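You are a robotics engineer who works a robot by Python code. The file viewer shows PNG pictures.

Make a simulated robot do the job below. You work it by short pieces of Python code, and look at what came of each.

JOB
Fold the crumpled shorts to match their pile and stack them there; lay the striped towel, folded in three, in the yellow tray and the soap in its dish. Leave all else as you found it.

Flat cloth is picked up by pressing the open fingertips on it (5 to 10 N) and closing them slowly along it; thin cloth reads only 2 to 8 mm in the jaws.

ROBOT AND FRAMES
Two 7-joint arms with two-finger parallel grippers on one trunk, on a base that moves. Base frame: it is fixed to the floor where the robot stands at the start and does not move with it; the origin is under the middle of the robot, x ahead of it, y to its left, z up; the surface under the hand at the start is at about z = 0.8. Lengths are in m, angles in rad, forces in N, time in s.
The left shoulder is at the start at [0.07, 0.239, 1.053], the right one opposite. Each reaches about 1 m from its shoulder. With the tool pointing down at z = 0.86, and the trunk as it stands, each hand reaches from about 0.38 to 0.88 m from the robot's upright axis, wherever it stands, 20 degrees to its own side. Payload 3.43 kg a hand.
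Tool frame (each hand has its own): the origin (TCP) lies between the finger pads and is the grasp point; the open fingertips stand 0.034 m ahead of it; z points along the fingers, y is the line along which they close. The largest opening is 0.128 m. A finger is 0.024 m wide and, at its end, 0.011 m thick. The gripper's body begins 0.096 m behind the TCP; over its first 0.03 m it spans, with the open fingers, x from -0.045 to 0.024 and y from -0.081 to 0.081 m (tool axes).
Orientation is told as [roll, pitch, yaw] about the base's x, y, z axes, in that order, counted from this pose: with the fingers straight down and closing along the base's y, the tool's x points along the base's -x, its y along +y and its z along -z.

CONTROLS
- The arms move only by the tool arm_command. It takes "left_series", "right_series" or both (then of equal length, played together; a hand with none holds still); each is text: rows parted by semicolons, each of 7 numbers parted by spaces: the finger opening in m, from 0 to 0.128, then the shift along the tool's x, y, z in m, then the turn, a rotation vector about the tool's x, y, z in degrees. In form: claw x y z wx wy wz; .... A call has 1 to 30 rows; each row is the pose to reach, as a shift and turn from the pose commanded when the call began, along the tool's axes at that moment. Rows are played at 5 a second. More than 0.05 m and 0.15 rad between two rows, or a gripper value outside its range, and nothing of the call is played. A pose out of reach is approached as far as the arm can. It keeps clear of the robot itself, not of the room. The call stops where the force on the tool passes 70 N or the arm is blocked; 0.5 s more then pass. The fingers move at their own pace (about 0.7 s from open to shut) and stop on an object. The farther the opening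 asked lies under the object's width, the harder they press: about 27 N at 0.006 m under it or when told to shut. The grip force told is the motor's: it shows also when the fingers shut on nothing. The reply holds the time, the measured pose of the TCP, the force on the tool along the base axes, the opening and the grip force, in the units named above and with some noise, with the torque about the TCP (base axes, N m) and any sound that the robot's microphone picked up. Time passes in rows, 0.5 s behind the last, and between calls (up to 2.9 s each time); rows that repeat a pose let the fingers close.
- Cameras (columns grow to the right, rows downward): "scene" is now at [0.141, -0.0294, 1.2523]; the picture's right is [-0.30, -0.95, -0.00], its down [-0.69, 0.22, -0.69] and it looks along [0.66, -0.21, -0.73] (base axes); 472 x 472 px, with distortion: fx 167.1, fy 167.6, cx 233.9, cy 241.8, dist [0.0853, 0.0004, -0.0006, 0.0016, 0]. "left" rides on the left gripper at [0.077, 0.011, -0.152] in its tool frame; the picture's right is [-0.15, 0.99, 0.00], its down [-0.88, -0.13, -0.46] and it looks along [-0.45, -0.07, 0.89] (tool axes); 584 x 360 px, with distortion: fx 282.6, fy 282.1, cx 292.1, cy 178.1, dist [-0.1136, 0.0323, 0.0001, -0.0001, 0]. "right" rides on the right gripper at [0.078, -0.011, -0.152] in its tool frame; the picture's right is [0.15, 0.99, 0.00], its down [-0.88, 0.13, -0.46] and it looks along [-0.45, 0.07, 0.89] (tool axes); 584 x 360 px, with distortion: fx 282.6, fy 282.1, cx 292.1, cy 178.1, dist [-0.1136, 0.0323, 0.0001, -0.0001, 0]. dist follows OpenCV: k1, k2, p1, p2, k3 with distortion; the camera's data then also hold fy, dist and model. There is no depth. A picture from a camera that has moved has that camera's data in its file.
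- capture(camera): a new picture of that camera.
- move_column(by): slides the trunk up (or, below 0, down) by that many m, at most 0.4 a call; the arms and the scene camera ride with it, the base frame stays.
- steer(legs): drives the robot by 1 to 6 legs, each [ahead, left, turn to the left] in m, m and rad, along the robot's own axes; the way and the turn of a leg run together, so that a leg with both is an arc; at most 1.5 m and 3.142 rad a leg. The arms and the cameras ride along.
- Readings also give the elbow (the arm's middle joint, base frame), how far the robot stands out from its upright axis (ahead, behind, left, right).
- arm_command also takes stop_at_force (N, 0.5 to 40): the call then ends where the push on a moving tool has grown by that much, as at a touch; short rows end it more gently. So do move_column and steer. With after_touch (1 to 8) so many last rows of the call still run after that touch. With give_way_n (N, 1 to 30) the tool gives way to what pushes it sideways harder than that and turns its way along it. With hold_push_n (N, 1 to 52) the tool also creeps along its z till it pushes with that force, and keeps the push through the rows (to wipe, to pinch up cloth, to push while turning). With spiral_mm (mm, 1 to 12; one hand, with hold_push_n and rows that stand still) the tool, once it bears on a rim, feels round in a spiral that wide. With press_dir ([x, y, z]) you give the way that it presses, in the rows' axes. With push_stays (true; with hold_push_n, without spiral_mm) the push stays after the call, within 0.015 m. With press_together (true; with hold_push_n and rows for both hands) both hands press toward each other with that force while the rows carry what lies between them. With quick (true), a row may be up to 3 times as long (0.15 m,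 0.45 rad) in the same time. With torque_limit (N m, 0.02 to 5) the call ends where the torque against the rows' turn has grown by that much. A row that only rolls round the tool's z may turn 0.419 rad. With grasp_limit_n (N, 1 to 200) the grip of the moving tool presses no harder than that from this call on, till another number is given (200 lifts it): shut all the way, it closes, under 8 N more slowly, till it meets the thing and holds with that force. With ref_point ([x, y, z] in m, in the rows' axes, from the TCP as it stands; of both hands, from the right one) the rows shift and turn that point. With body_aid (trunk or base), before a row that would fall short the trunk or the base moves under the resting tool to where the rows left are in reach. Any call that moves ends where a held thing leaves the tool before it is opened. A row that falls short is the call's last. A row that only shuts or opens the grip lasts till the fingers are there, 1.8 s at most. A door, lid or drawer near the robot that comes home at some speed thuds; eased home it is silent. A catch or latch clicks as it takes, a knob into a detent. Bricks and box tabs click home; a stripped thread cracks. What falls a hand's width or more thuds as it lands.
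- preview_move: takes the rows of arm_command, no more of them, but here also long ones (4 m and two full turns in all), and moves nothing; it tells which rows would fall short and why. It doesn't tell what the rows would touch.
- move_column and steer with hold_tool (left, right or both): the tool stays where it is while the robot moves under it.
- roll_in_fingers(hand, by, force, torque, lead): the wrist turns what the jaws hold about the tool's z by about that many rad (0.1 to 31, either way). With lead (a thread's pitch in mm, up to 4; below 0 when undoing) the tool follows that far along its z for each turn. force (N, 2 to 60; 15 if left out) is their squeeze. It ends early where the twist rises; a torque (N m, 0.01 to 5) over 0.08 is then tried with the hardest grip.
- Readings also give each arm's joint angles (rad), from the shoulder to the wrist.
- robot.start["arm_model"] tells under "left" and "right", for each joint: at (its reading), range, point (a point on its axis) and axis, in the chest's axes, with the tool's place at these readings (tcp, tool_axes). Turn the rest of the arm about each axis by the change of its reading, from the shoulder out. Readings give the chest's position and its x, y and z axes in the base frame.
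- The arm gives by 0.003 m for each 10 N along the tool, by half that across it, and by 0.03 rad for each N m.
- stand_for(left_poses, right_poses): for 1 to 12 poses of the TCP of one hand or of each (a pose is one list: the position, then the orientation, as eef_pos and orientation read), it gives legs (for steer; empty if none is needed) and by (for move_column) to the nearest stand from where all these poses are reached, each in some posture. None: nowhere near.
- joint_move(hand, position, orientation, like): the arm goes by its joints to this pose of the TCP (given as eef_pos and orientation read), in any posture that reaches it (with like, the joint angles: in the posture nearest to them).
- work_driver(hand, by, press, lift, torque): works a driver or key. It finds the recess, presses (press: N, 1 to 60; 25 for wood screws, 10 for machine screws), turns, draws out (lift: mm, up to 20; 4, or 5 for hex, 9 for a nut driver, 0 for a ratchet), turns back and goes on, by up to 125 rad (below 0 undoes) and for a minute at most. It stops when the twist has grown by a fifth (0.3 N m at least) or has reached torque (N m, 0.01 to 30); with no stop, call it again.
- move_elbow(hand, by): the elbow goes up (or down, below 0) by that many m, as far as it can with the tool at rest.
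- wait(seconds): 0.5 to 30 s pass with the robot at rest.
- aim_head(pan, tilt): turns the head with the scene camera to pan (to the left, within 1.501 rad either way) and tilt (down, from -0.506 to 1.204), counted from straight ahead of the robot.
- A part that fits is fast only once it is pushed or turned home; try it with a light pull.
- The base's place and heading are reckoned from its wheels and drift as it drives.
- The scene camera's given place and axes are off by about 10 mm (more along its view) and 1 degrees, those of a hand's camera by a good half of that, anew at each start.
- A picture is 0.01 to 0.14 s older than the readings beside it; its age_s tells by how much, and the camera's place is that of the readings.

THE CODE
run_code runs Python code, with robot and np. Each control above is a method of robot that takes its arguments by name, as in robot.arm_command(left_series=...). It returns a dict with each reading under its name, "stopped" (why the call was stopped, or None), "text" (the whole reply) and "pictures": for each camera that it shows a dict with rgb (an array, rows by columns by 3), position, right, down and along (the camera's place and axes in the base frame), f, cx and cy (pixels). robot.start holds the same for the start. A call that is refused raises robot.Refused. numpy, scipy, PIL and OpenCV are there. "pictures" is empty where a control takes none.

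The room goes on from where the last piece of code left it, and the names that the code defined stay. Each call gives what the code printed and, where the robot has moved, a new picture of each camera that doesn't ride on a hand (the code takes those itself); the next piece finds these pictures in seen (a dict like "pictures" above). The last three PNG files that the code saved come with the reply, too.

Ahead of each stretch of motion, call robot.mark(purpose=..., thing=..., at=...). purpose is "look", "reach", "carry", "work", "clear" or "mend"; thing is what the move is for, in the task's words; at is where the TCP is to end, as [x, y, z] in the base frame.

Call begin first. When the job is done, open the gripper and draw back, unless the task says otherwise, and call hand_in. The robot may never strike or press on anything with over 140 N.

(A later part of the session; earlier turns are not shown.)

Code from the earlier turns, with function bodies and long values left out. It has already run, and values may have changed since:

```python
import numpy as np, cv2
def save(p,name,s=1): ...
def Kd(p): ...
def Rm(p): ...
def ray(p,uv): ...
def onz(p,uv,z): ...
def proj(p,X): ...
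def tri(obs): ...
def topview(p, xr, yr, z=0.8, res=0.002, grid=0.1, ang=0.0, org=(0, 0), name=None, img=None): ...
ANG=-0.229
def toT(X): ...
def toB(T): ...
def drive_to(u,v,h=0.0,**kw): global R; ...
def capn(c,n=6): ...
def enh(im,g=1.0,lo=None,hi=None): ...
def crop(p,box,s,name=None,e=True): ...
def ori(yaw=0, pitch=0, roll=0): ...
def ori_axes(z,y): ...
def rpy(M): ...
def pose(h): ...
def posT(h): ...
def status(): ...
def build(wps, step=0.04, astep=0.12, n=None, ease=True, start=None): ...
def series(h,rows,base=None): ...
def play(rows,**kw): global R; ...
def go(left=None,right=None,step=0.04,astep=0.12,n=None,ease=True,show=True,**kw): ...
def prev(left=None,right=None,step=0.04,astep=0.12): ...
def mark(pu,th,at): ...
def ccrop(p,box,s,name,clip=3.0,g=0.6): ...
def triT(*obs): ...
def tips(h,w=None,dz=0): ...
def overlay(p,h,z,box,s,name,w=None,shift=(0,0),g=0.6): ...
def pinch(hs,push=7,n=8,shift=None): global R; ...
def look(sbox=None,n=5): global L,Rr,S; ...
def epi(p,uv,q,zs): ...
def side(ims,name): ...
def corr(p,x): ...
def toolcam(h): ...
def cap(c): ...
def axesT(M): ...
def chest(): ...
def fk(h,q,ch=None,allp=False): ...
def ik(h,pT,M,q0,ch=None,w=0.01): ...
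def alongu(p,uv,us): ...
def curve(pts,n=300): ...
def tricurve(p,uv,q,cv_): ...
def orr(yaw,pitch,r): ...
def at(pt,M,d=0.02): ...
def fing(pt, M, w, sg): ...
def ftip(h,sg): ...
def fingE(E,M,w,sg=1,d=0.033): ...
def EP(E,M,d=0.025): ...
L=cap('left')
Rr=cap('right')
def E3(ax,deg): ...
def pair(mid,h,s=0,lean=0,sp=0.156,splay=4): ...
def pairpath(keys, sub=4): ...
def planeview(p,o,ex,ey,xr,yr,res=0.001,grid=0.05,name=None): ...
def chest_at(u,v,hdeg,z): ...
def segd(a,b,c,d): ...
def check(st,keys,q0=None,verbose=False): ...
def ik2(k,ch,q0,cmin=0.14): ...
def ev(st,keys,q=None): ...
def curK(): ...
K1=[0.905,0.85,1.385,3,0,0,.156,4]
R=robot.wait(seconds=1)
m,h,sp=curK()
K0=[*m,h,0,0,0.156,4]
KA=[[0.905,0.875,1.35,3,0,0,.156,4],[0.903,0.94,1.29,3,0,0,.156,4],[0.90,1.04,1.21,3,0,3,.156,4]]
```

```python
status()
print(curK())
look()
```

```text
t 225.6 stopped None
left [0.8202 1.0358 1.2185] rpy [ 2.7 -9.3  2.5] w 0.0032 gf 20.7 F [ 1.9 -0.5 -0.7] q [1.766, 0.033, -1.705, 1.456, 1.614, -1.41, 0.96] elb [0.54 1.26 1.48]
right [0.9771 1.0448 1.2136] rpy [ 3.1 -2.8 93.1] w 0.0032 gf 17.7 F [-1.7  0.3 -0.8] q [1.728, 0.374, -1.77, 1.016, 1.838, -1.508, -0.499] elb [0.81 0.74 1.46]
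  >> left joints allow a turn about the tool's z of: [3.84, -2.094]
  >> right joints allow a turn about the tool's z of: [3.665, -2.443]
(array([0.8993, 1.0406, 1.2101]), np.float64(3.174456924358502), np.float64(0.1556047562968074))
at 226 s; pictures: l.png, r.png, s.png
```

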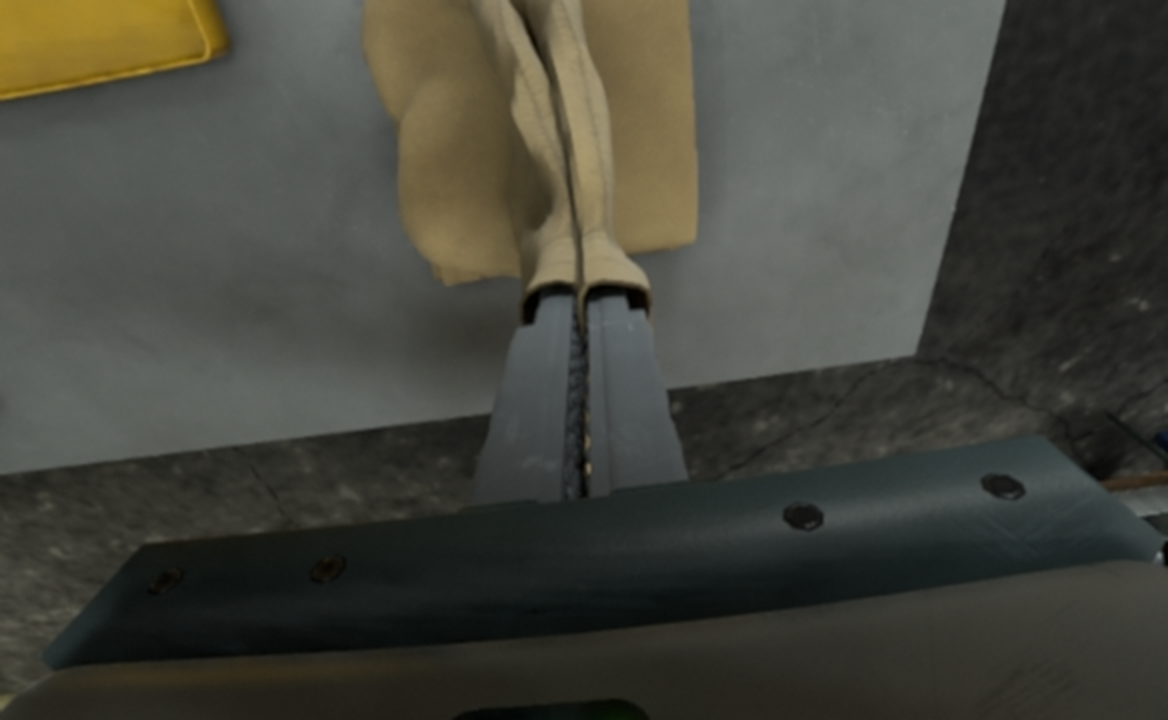

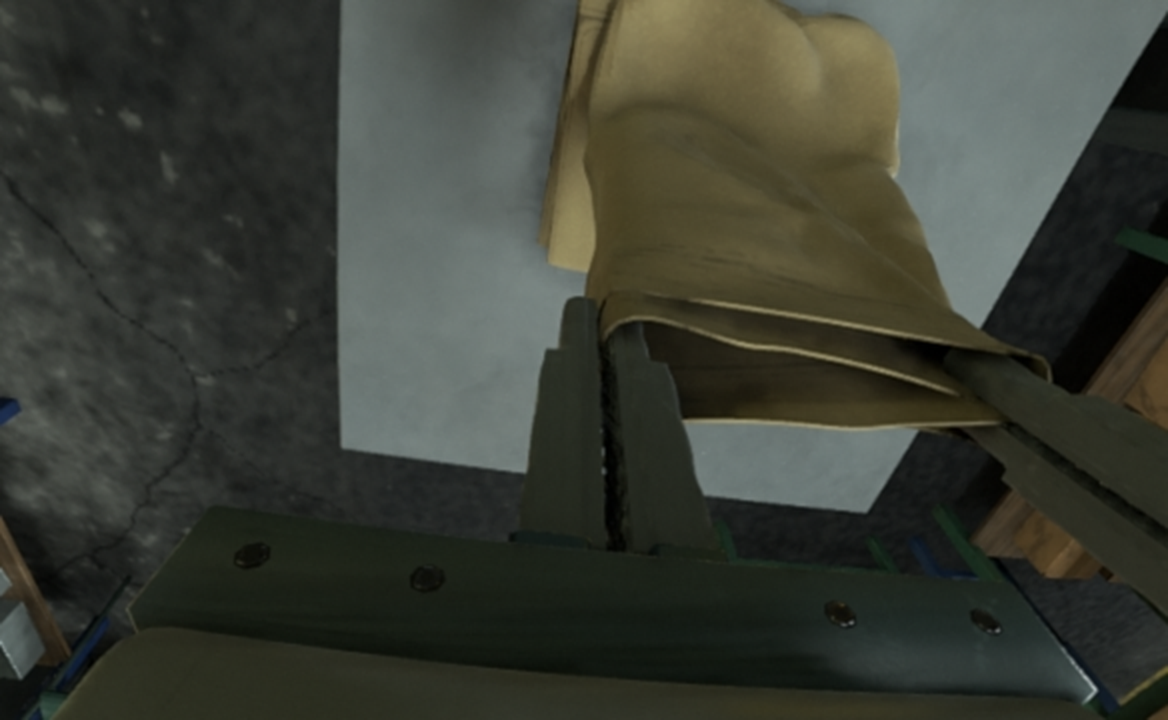

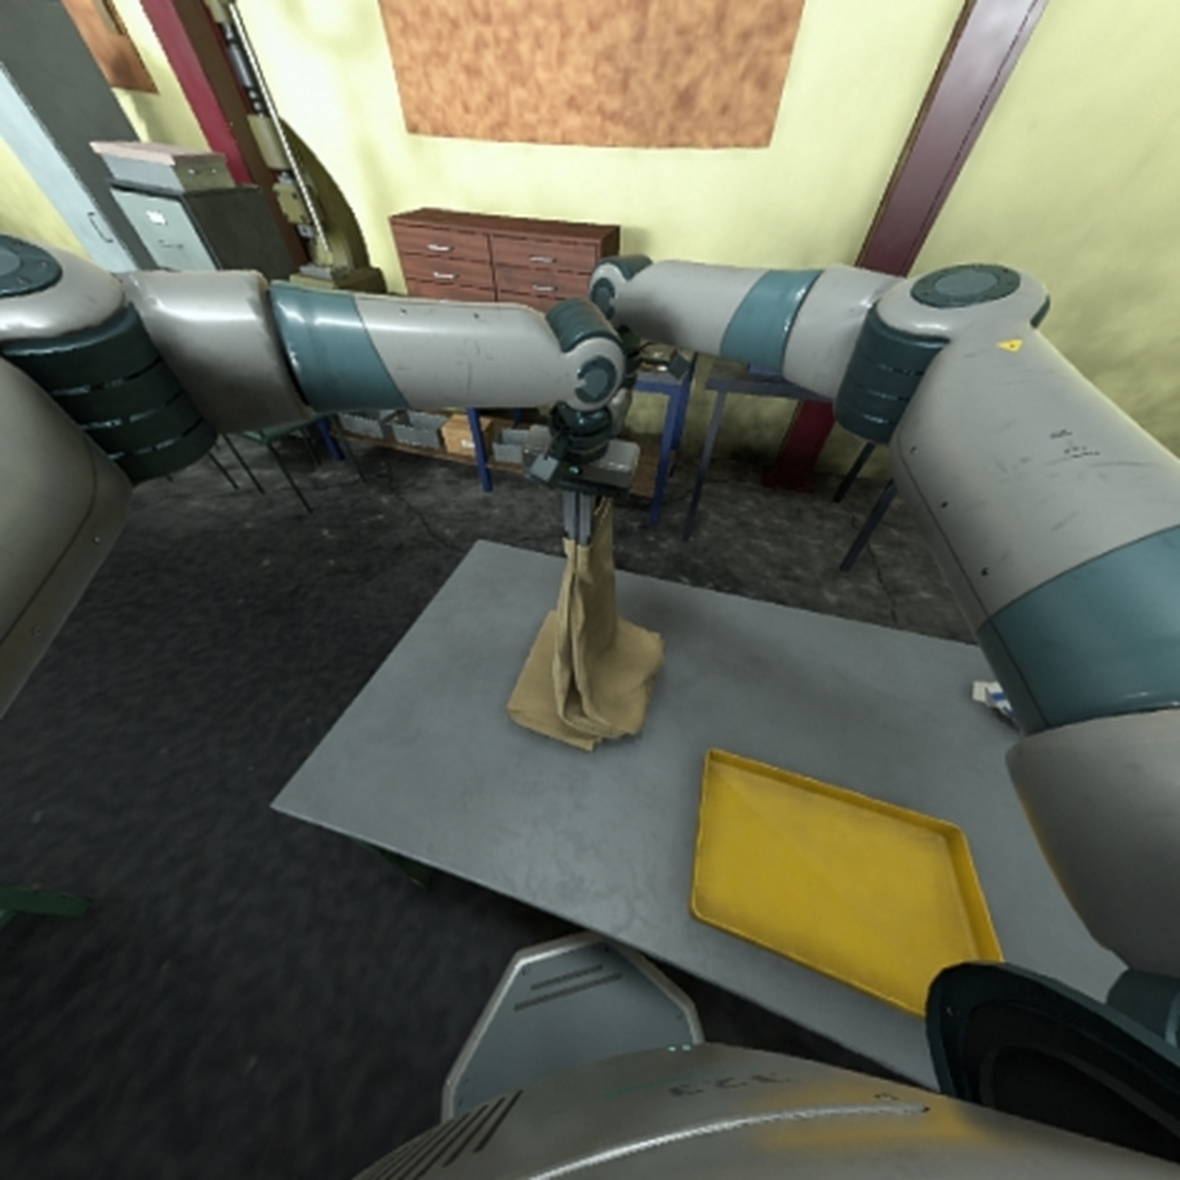

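```python
S=capn('scene',8)
a=topview(S,(0.6,1.1),(0.75,1.3),z=0.835,res=0.0007,grid=0.05,ang=ANG,name='t1.png')
b=topview(Rr,(0.6,1.1),(0.75,1.3),z=0.835,res=0.0007,grid=0.05,ang=ANG,name='t2.png')
c=topview(L,(0.6,1.1),(0.75,1.3),z=0.835,res=0.0007,grid=0.05,ang=ANG,name='t3.png')
```

```text
at 226 s; pictures: t1.png, t2.png, t3.png
```

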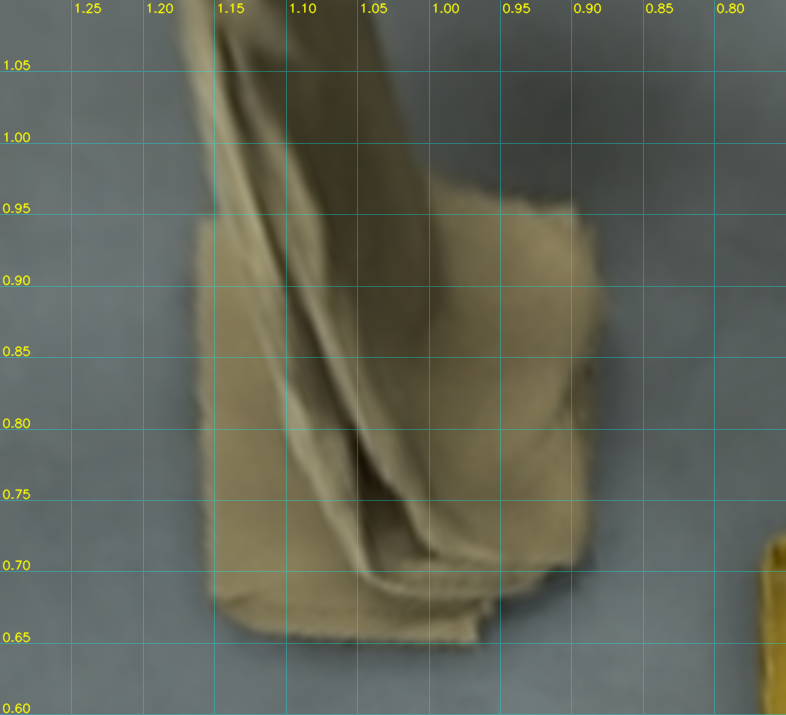

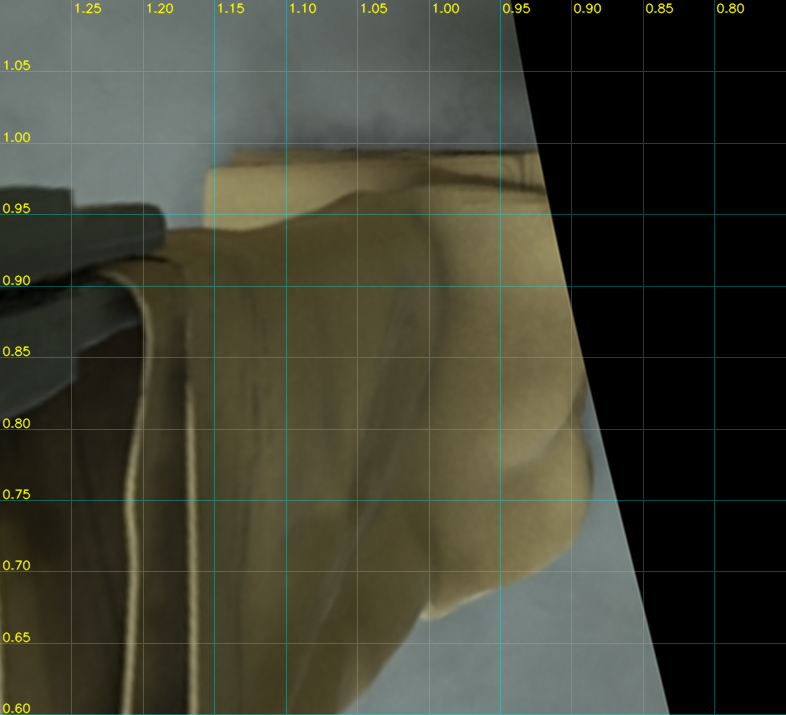

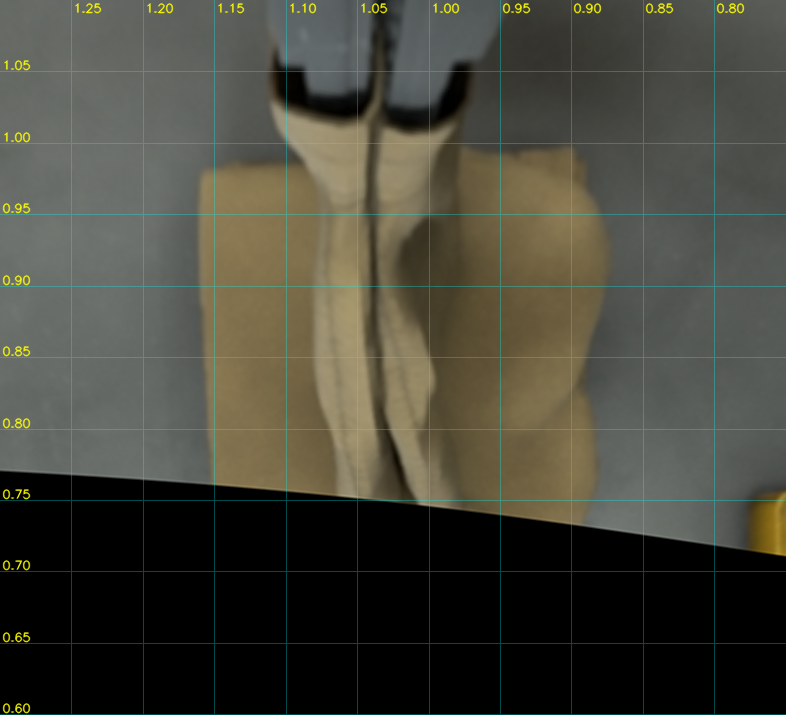

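```python
K0=[0.8993,1.0406,1.2101,3,0,3,.156,4]
K1=[0.90,1.135,1.20,3,0,3,.156,4]
P=pairpath([K0,K1],sub=3)
prev(**P)
```

```text
rows 4 every row is in reach
at 226 s; pictures: scene
```

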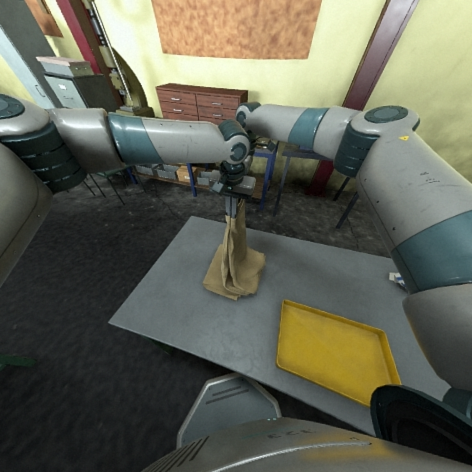

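```python
mark('work','shorts',[0.90,1.135,1.20])
go(**P,step=0.015)
S=capn('scene',6);L=capn('left',5);Rr=capn('right',5)
a=topview(S,(0.6,1.1),(0.75,1.3),z=0.835,res=0.0007,grid=0.05,ang=ANG,name='t1.png')
b=topview(Rr,(0.6,1.1),(0.75,1.3),z=0.835,res=0.0007,grid=0.05,ang=ANG,name='t2.png')
c=topview(L,(0.6,1.1),(0.75,1.3),z=0.835,res=0.0007,grid=0.05,ang=ANG,name='t3.png')
```

```text
t 228.3 stopped None
left [0.8202 1.1308 1.2087] rpy [ 3.  -9.3  2.4] w 0.0032 gf 22.0 F [ 4.  -0.5 -1.4] q [1.749, 0.182, -1.728, 1.457, 1.599, -1.391, 0.813] elb [0.51 1.32 1.47]
right [0.9784 1.1425 1.2028] rpy [ 3.2 -2.9 93.1] w 0.0035 gf 18.5 F [-4.  -0.3  0.1] q [1.656, 0.042, -1.726, 0.482, 1.819, -1.569, -0.684] elb [0.76 0.87 1.44]
  >> left joints allow a turn about the tool's z of: [3.665, -2.269]
  >> right joints allow a turn about the tool's z of: [3.665, -2.269]
at 229 s; pictures: scene, t1.png, t2.png, t3.png
```

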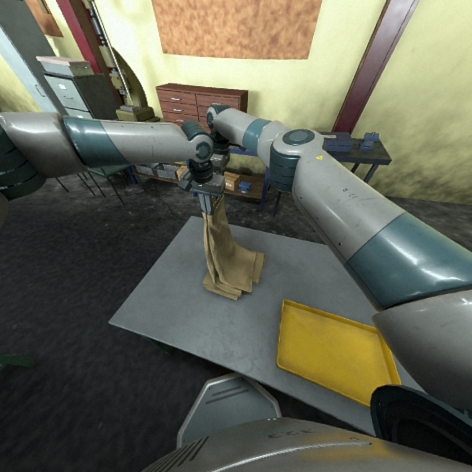

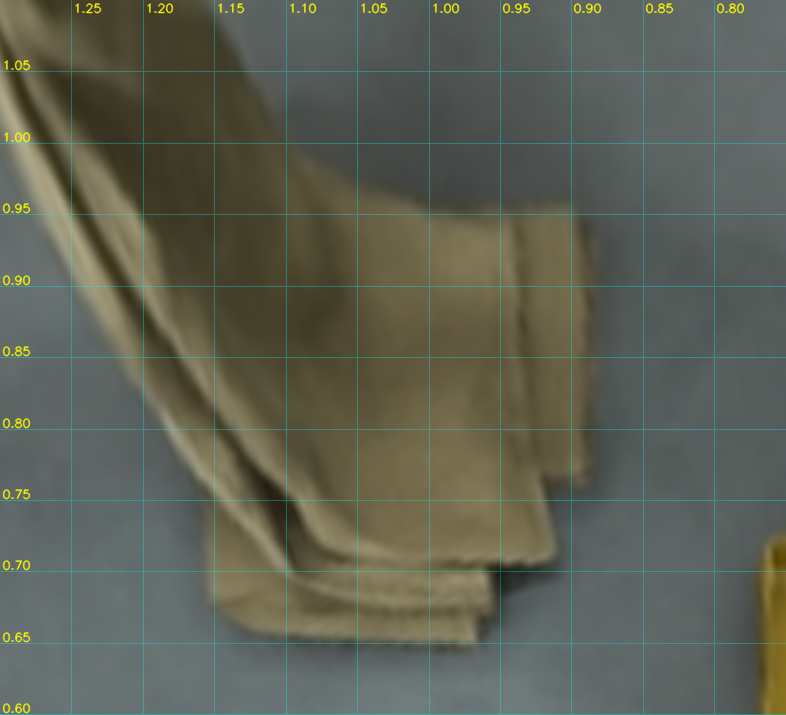

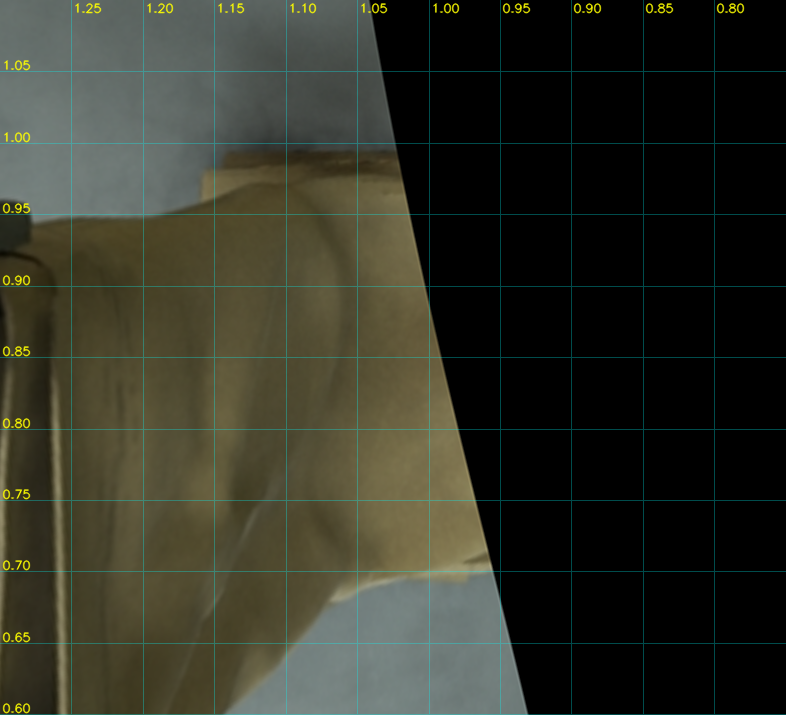

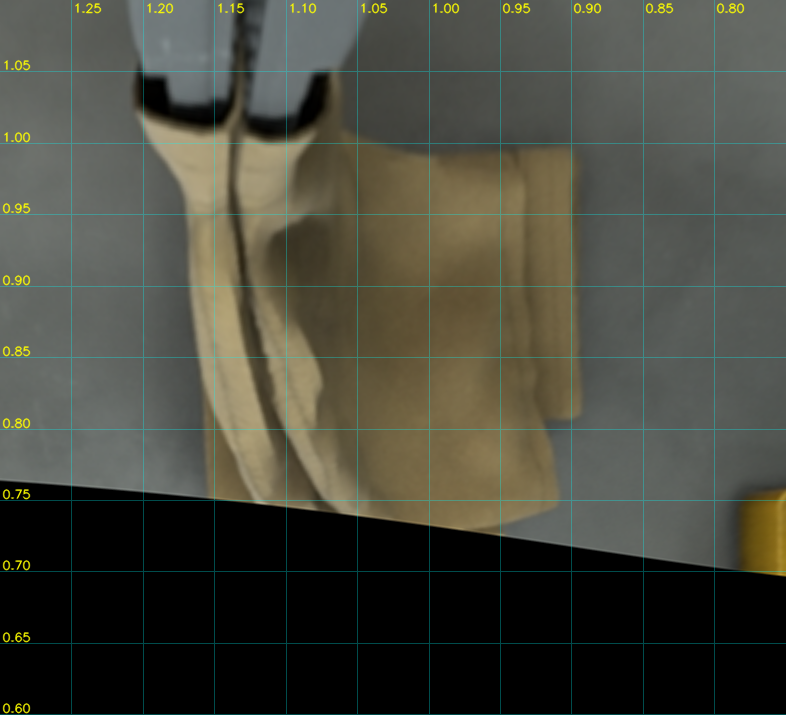

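```python
qn={h:np.array(R[h+'_joint angles']) for h in ('left','right')}
Ks=[[0.897,1.185,1.115,3,0,15,.155,4],[0.898,1.13,1.095,3,0,18,.155,4],[0.899,1.07,1.07,3,0,22,.155,4],[0.90,1.00,1.03,3,0,27,.155,4],[0.902,0.935,0.955,3,0,37,.155,4],[0.905,0.90,0.875,3,0,52,.155,4]]
for st in [(0.22,0.828,29,1.40),(0.22,0.828,29,1.30),(0.215,0.72,29,1.30),(0.215,0.61,29,1.28),(0.215,0.66,29,1.28),(0.215,0.61,29,1.33)]:
    ev(st,Ks)
```

```text
(0.22, 0.828, 29, 1.4)  | 0.000 0.000 0.14 | 0.000 0.000 0.16 | 0.000 0.000 0.17 | 0.000 0.000 0.17 | 0.034 0.000 0.20 | 0.090 0.000 0.24 [ 0.79 -0.35 -1.57  1.05  0.1  -1.75  0.77] [ 0.88  0.72 -1.33  0.89  2.4  -0.84 -1.64]
(0.22, 0.828, 29, 1.3)  | 0.000 0.000 0.14 | 0.000 0.000 0.17 | 0.000 0.000 0.17 | 0.000 0.000 0.17 | 0.029 0.000 0.20 | 0.083 0.000 0.25 [ 0.95 -0.35 -1.57  1.21  0.27 -1.94  0.78] [ 1.01  0.87 -1.39  1.19  2.32 -0.79 -1.39]
(0.215, 0.72, 29, 1.3)  | 0.000 0.048 0.14 | 0.002 0.017 0.14 | 0.000 0.000 0.15 | 0.000 0.000 0.17 | 0.000 0.000 0.16 | 0.028 0.000 0.18 [ 1.   -0.35 -1.57  1.    0.29 -1.95  0.71] [ 1.01  0.66 -1.28  1.06  2.12 -0.81 -1.24]
(0.215, 0.61, 29, 1.28)  | 0.000 0.106 0.15 | 0.000 0.071 0.14 | 0.001 0.034 0.14 | 0.000 0.000 0.14 | 0.000 0.000 0.16 | 0.000 0.000 0.15 [ 1.42 -0.35 -2.23  1.    1.12 -1.65  0.97] [ 1.09  0.43 -1.27  0.86  2.04 -0.82 -1.16]
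(0.215, 0.66, 29, 1.28)  | 0.000 0.079 0.14 | 0.000 0.045 0.14 | 0.002 0.011 0.13 | 0.000 0.000 0.16 | 0.000 0.000 0.16 | 0.000 0.000 0.15 [ 1.18 -0.35 -1.79  0.91  0.62 -1.89  0.79] [ 1.04  0.54 -1.21  0.99  2.   -0.84 -1.14]
(0.215, 0.61, 29, 1.33)  | 0.000 0.106 0.15 | 0.000 0.071 0.14 | 0.001 0.035 0.14 | 0.001 0.002 0.14 | 0.000 0.000 0.16 | 0.000 0.000 0.14 [ 1.26 -0.35 -2.16  0.85  0.96 -1.65  0.92] [ 1.07  0.36 -1.35  0.69  2.21 -0.81 -1.35]
at 229 s; pictures: none, as the robot has not moved
```

```python
m,h,sp=curK()
K0=[*m,3,0,3,sp,4]
P=pairpath([K0,[0.898,1.175,1.15,3,0,10,.1545,4],[0.897,1.185,1.105,3,0,15,.1545,4],[0.898,1.14,1.075,3,0,18,.1545,4],[0.899,1.07,1.055,3,0,22,.1545,4],[0.90,1.01,1.025,3,0,27,.1545,4]],sub=3)
prev(**P,step=0.018)
```

```text
rows 19 every row is in reach
at 229 s; pictures: scene
```

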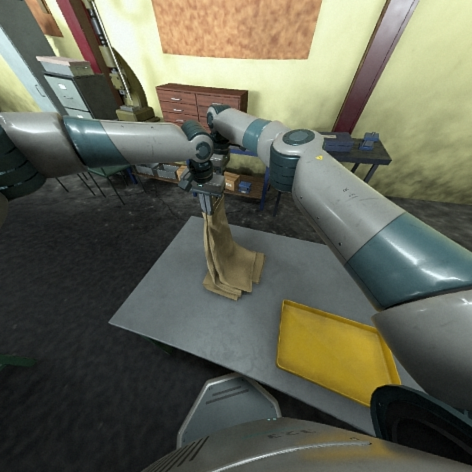

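```python
mark('work','shorts',[0.90,1.01,1.025])
go(**P,step=0.018)
look()
```

```text
t 233.2 stopped None
left [0.821  1.0022 1.0331] rpy [27.4 -7.7 -0.9] w 0.0032 gf 21.2 F [ 0.9  1.2 -0.7] q [1.531, -0.291, -2.0, 1.215, 1.312, -1.51, 1.091] elb [0.59 1.13 1.37]
right [0.977  1.0103 1.0271] rpy [  2.6 -27.2  93.1] w 0.0032 gf 18.2 F [-1.7 -0.4 -0.3] q [1.382, 0.642, -1.684, 1.239, 1.824, -0.929, -0.66] elb [0.82 0.62 1.33]
  >> left joints allow a turn about the tool's z of: [4.014, -2.269]
  >> right joints allow a turn about the tool's z of: [4.189, -2.269]
at 234 s; pictures: scene, l.png, r.png, s.png
```

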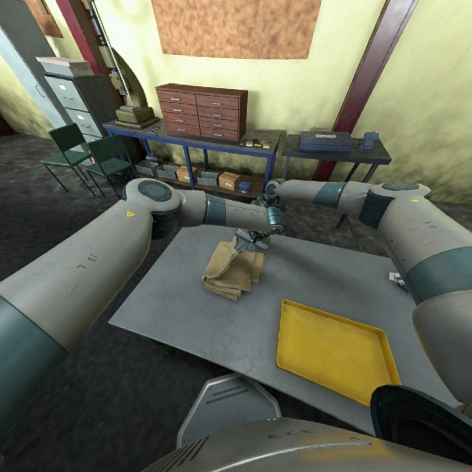

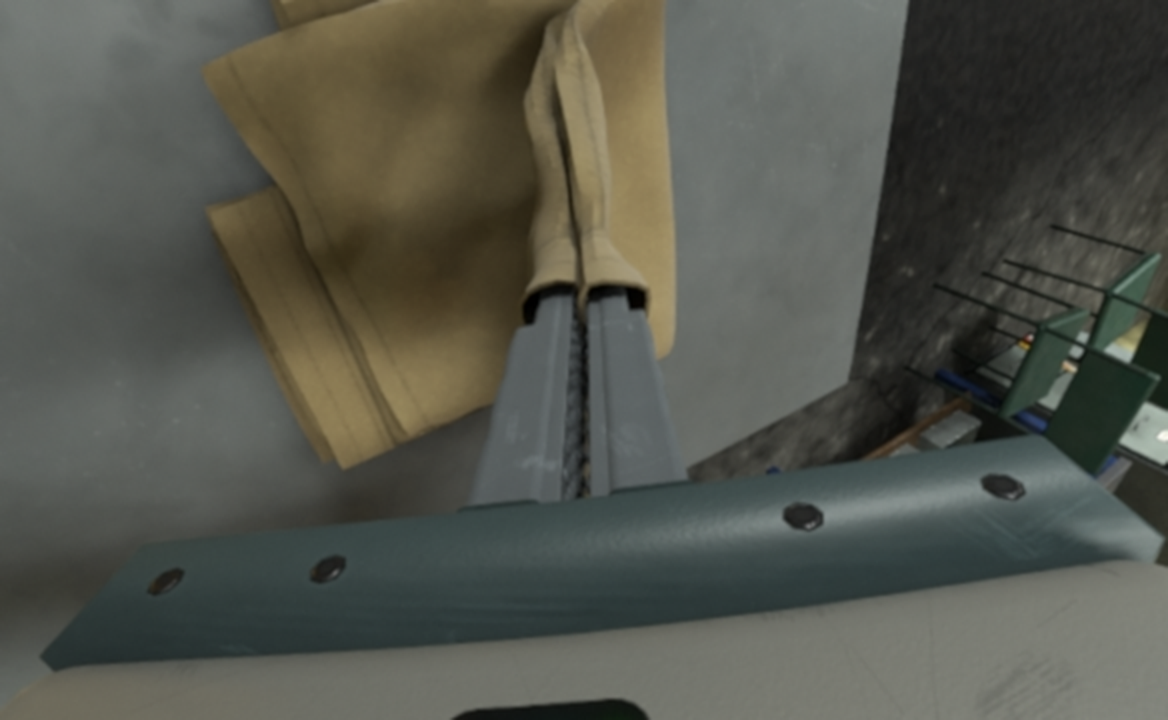

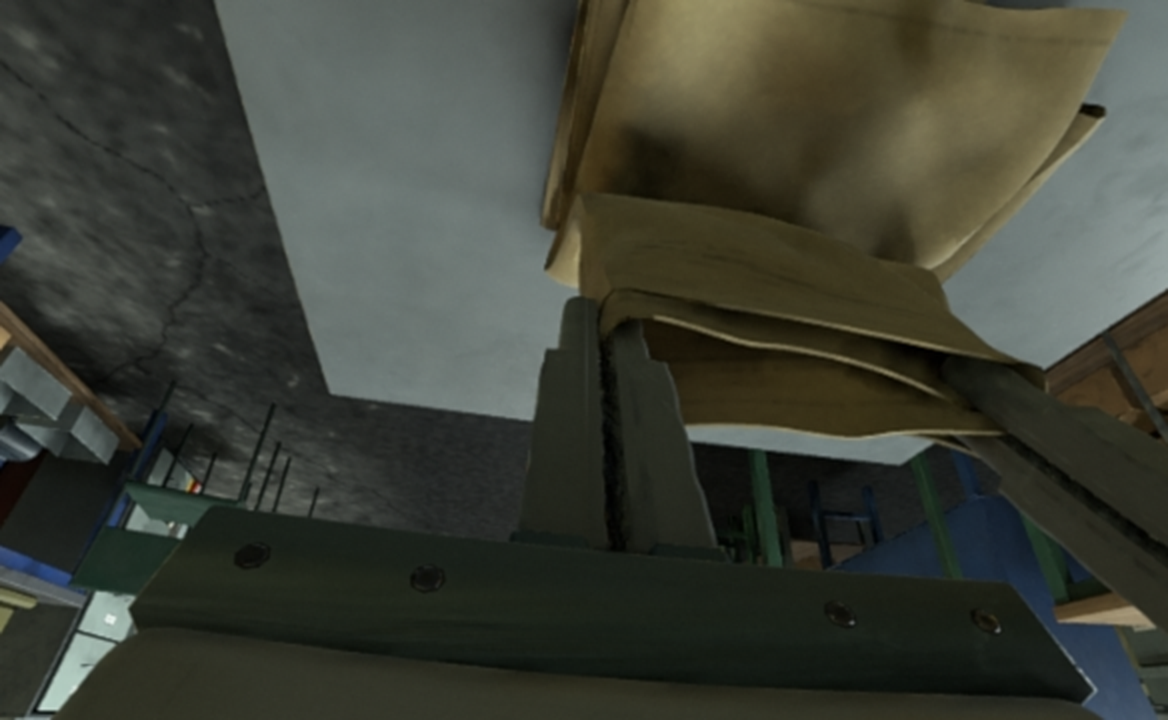

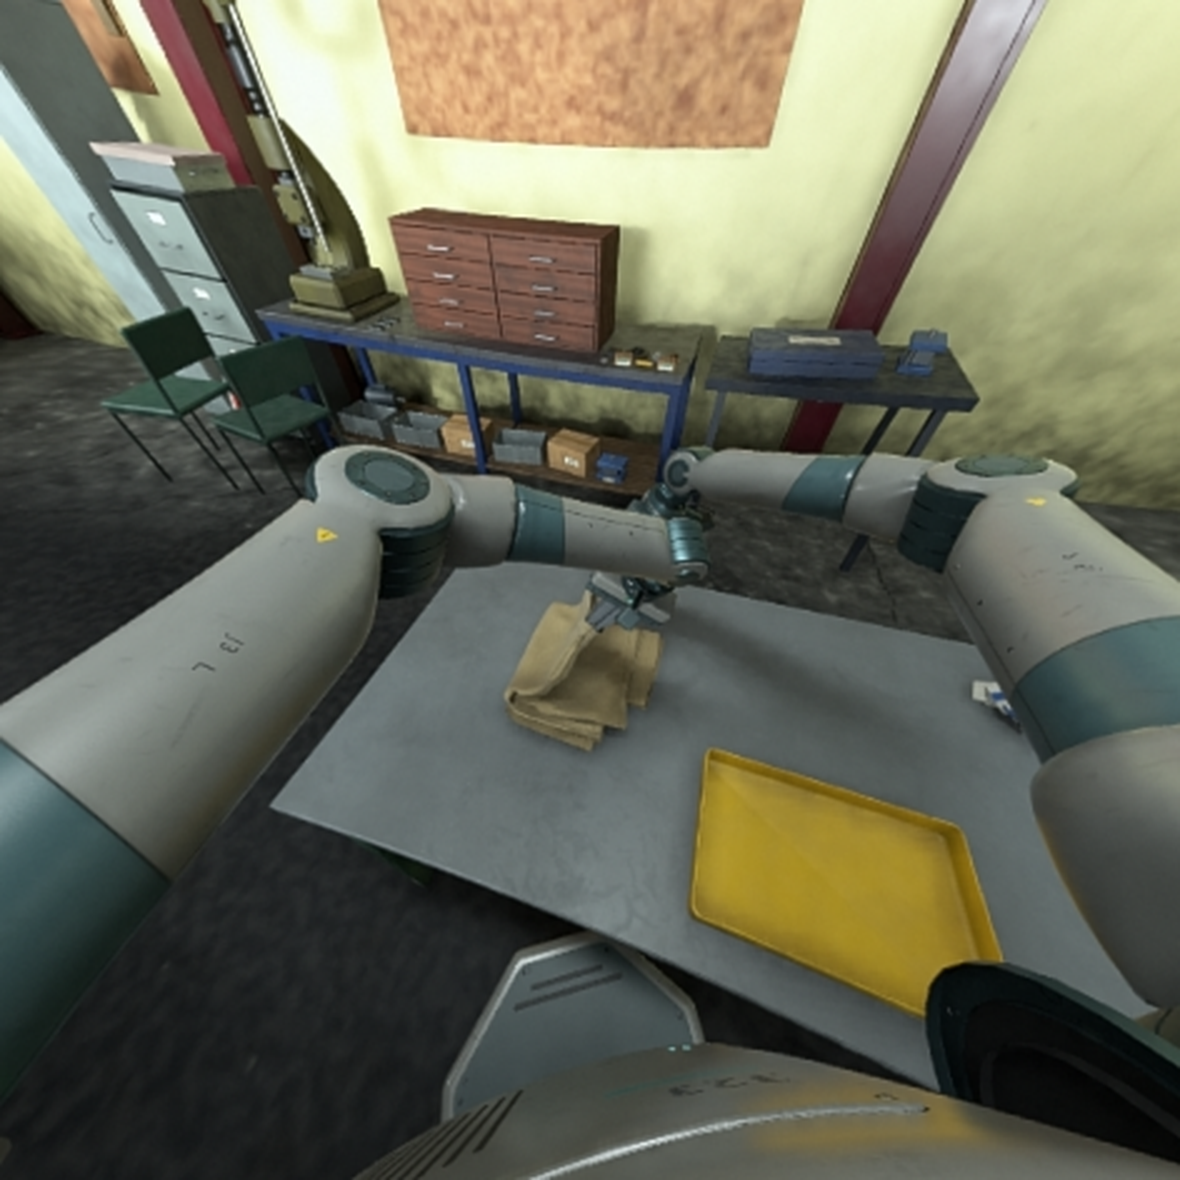

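```python
mark('work','shorts',[0.905,0.90,0.875])
R=robot.move_column(by=-0.11,hold_tool='both'); status()
drive_to(0.215,0.64,np.radians(29),hold_tool='both'); status()
print(curK())
look((130,170,330,330))
```

```text
t 236.0 stopped None
left [0.8207 1.0022 1.0346] rpy [27.4 -7.8 -0.9] w 0.0032 gf 21.5 F [ 1.1  0.8 -0.4] q [1.714, -0.257, -1.897, 1.307, 1.442, -1.602, 1.066] elb [0.58 1.15 1.34]
right [0.9773 1.0094 1.0283] rpy [  2.6 -27.2  93. ] w 0.0032 gf 18.2 F [-2.7 -0.7  1. ] q [1.543, 0.686, -1.662, 1.33, 1.859, -1.065, -0.572] elb [0.82 0.61 1.28]
base [0.2137 0.6373] 0.506 None
t 240.8 stopped None
left [0.8199 1.0039 1.0333] rpy [27.4 -7.8 -0.9] w 0.0032 gf 20.8 F [ 0.9  0.8 -0.7] q [1.726, 0.066, -1.948, 1.403, 1.356, -1.496, 0.871] elb [0.53 1.09 1.35]
right [0.9763 1.0118 1.0272] rpy [  2.7 -27.2  93. ] w 0.0032 gf 17.7 F [-1.9 -0.8  0.7] q [1.508, 0.19, -1.59, 0.707, 1.881, -1.145, -0.693] elb [0.79 0.63 1.26]
(array([0.8986, 1.0106, 1.025 ]), np.float64(1.9007162126439325), np.float64(0.15511634129889448))
at 241 s; pictures: scene, l.png, r.png, s.png
```

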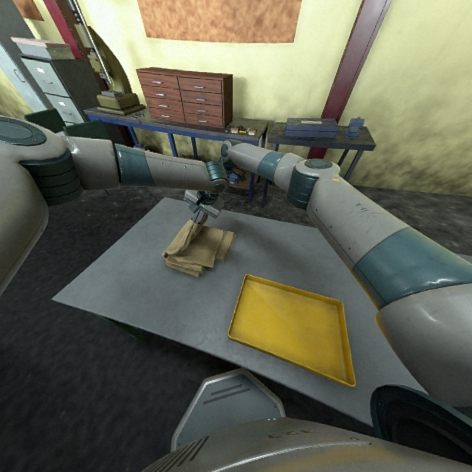

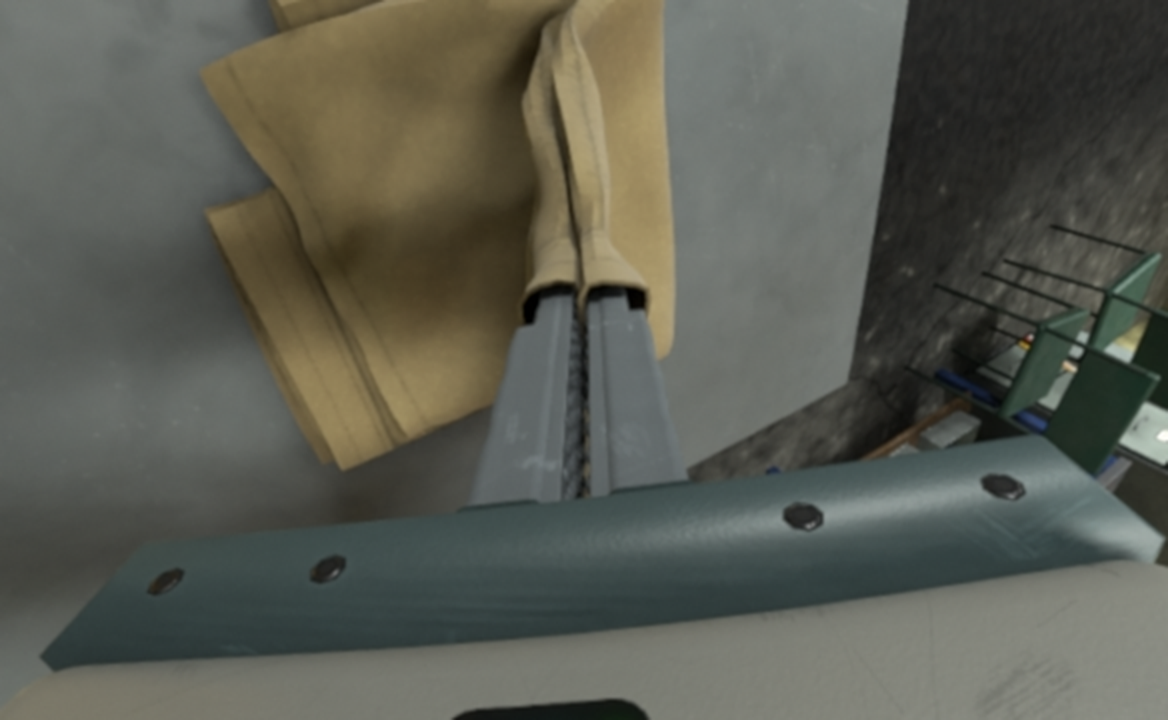

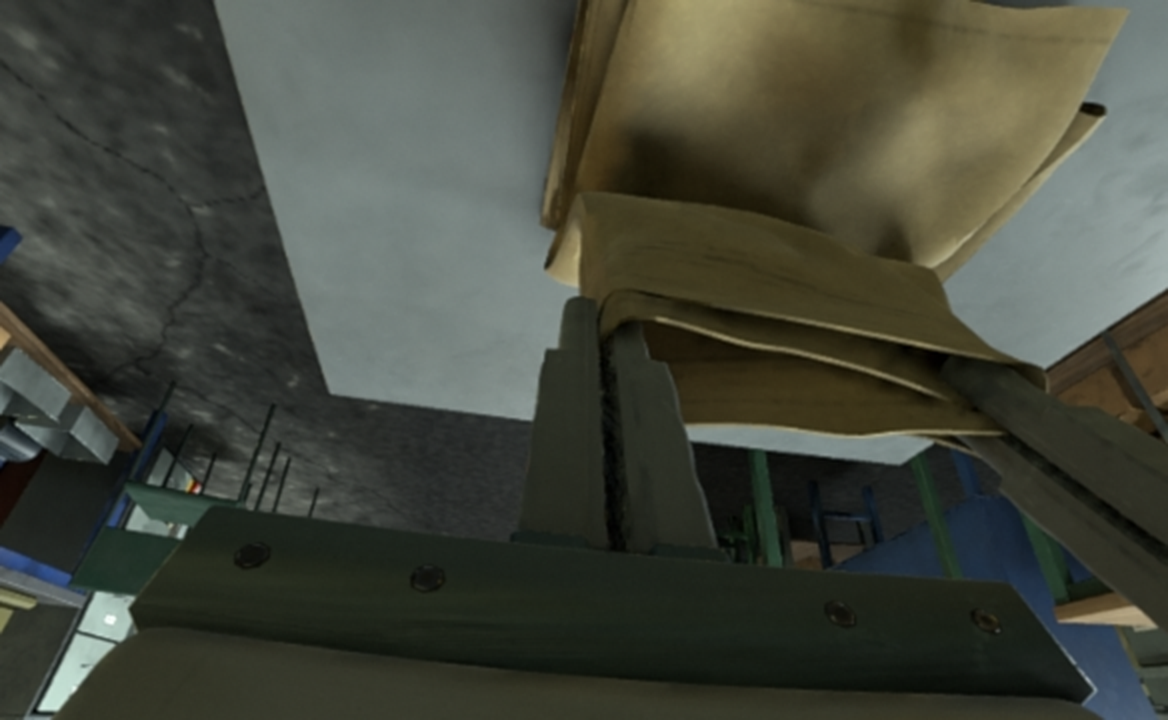

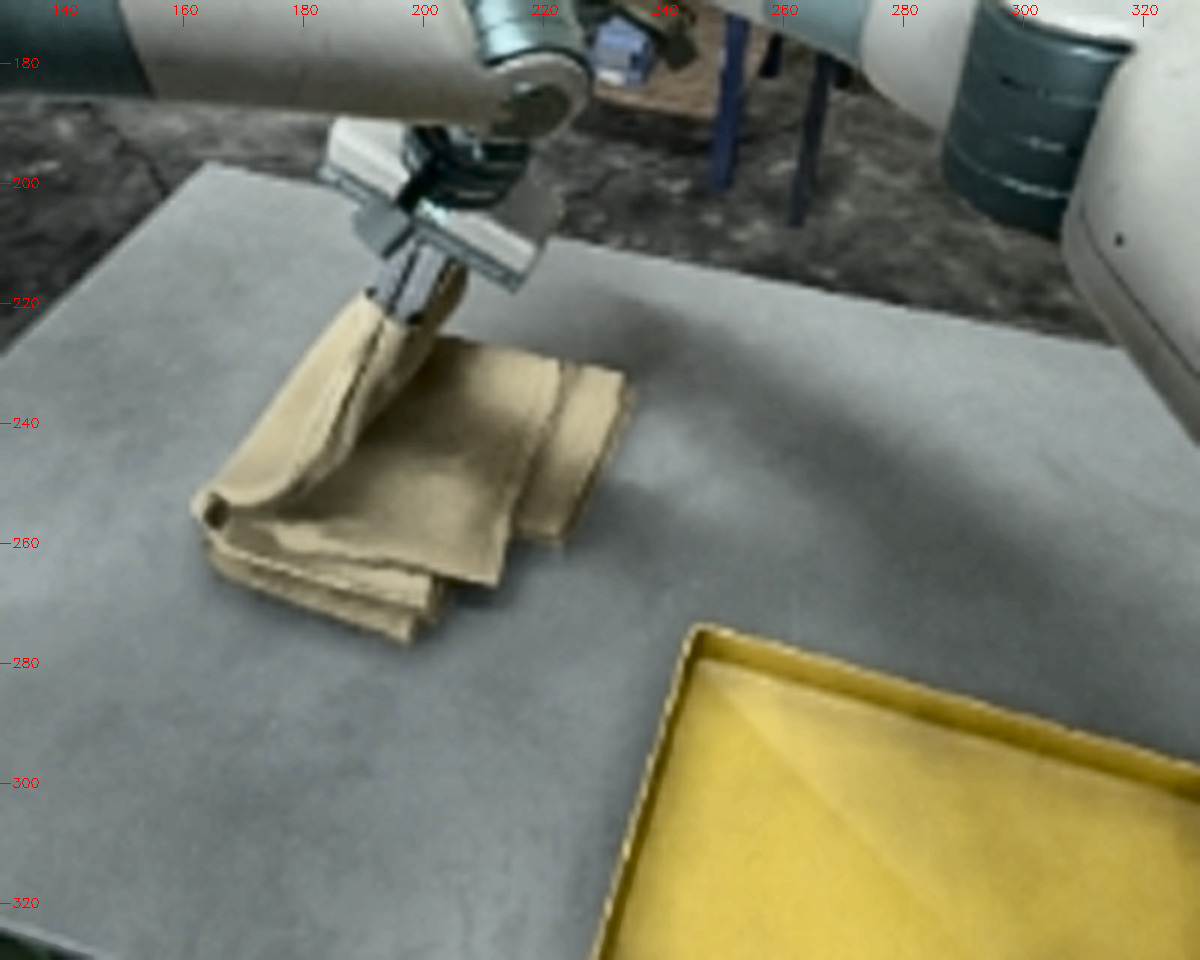

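```python
m,h,sp=curK()
K0=[*m,3,0,27,sp,4]
P=pairpath([K0,[0.902,0.945,0.965,3,0,37,.1545,4],[0.905,0.908,0.885,3,0,52,.1545,4]],sub=4)
prev(**P,step=0.018)
qn={h:np.array(R[h+'_joint angles']) for h in ('left','right')}
ev((0.214,0.637,29,1.293),[[0.902,0.945,0.965,3,0,37,.1545,4],[0.905,0.908,0.885,3,0,52,.1545,4],[0.905,0.89,0.87,3,0,55,.1545,4],[0.905,0.85,0.895,3,0,55,.1545,4],[0.905,0.83,0.93,3,0,50,.1545,4]])
```

```text
rows 12 every row is in reach
(0.214, 0.637, 29, 1.293)  | 0.000 0.000 0.16 | 0.000 0.000 0.15 | 0.001 0.000 0.14 | 0.015 0.000 0.16 | 0.014 0.000 0.17 [ 1.23 -0.35 -1.72  1.05  0.67 -1.96  0.83] [ 1.12  0.69 -1.32  1.17  2.03 -0.83 -1.04]
at 241 s; pictures: scene
```

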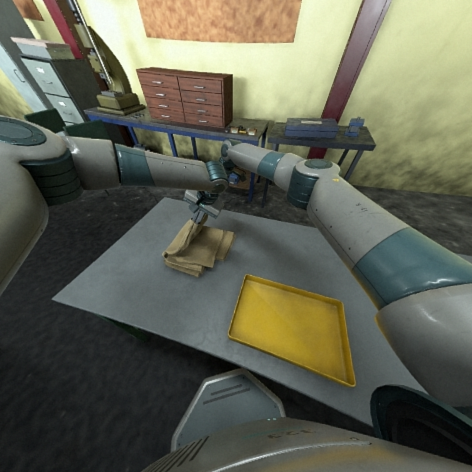

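```python
go(**P,step=0.018)
look((130,190,290,320))
```

```text
t 244.4 stopped None
left [0.8264 0.8979 0.8901] rpy [52.1 -5.7 -4. ] w 0.0032 gf 21.2 F [-1.7  1.9  0.5] q [1.358, -0.36, -2.108, 0.97, 1.007, -1.733, 0.951] elb [0.57 0.92 1.19]
right [0.9822 0.9082 0.8873] rpy [  2.8 -51.9  93.2] w 0.0032 gf 18.0 F [-1.9 -0.5  1.7] q [1.098, 0.517, -1.321, 0.967, 2.073, -0.787, -1.15] elb [0.78 0.48 1.12]
  >> left joints allow a turn about the tool's z of: [3.84, -2.443]
  >> right joints allow a turn about the tool's z of: [4.538, -1.92]
at 244 s; pictures: scene, l.png, r.png, s.png
```

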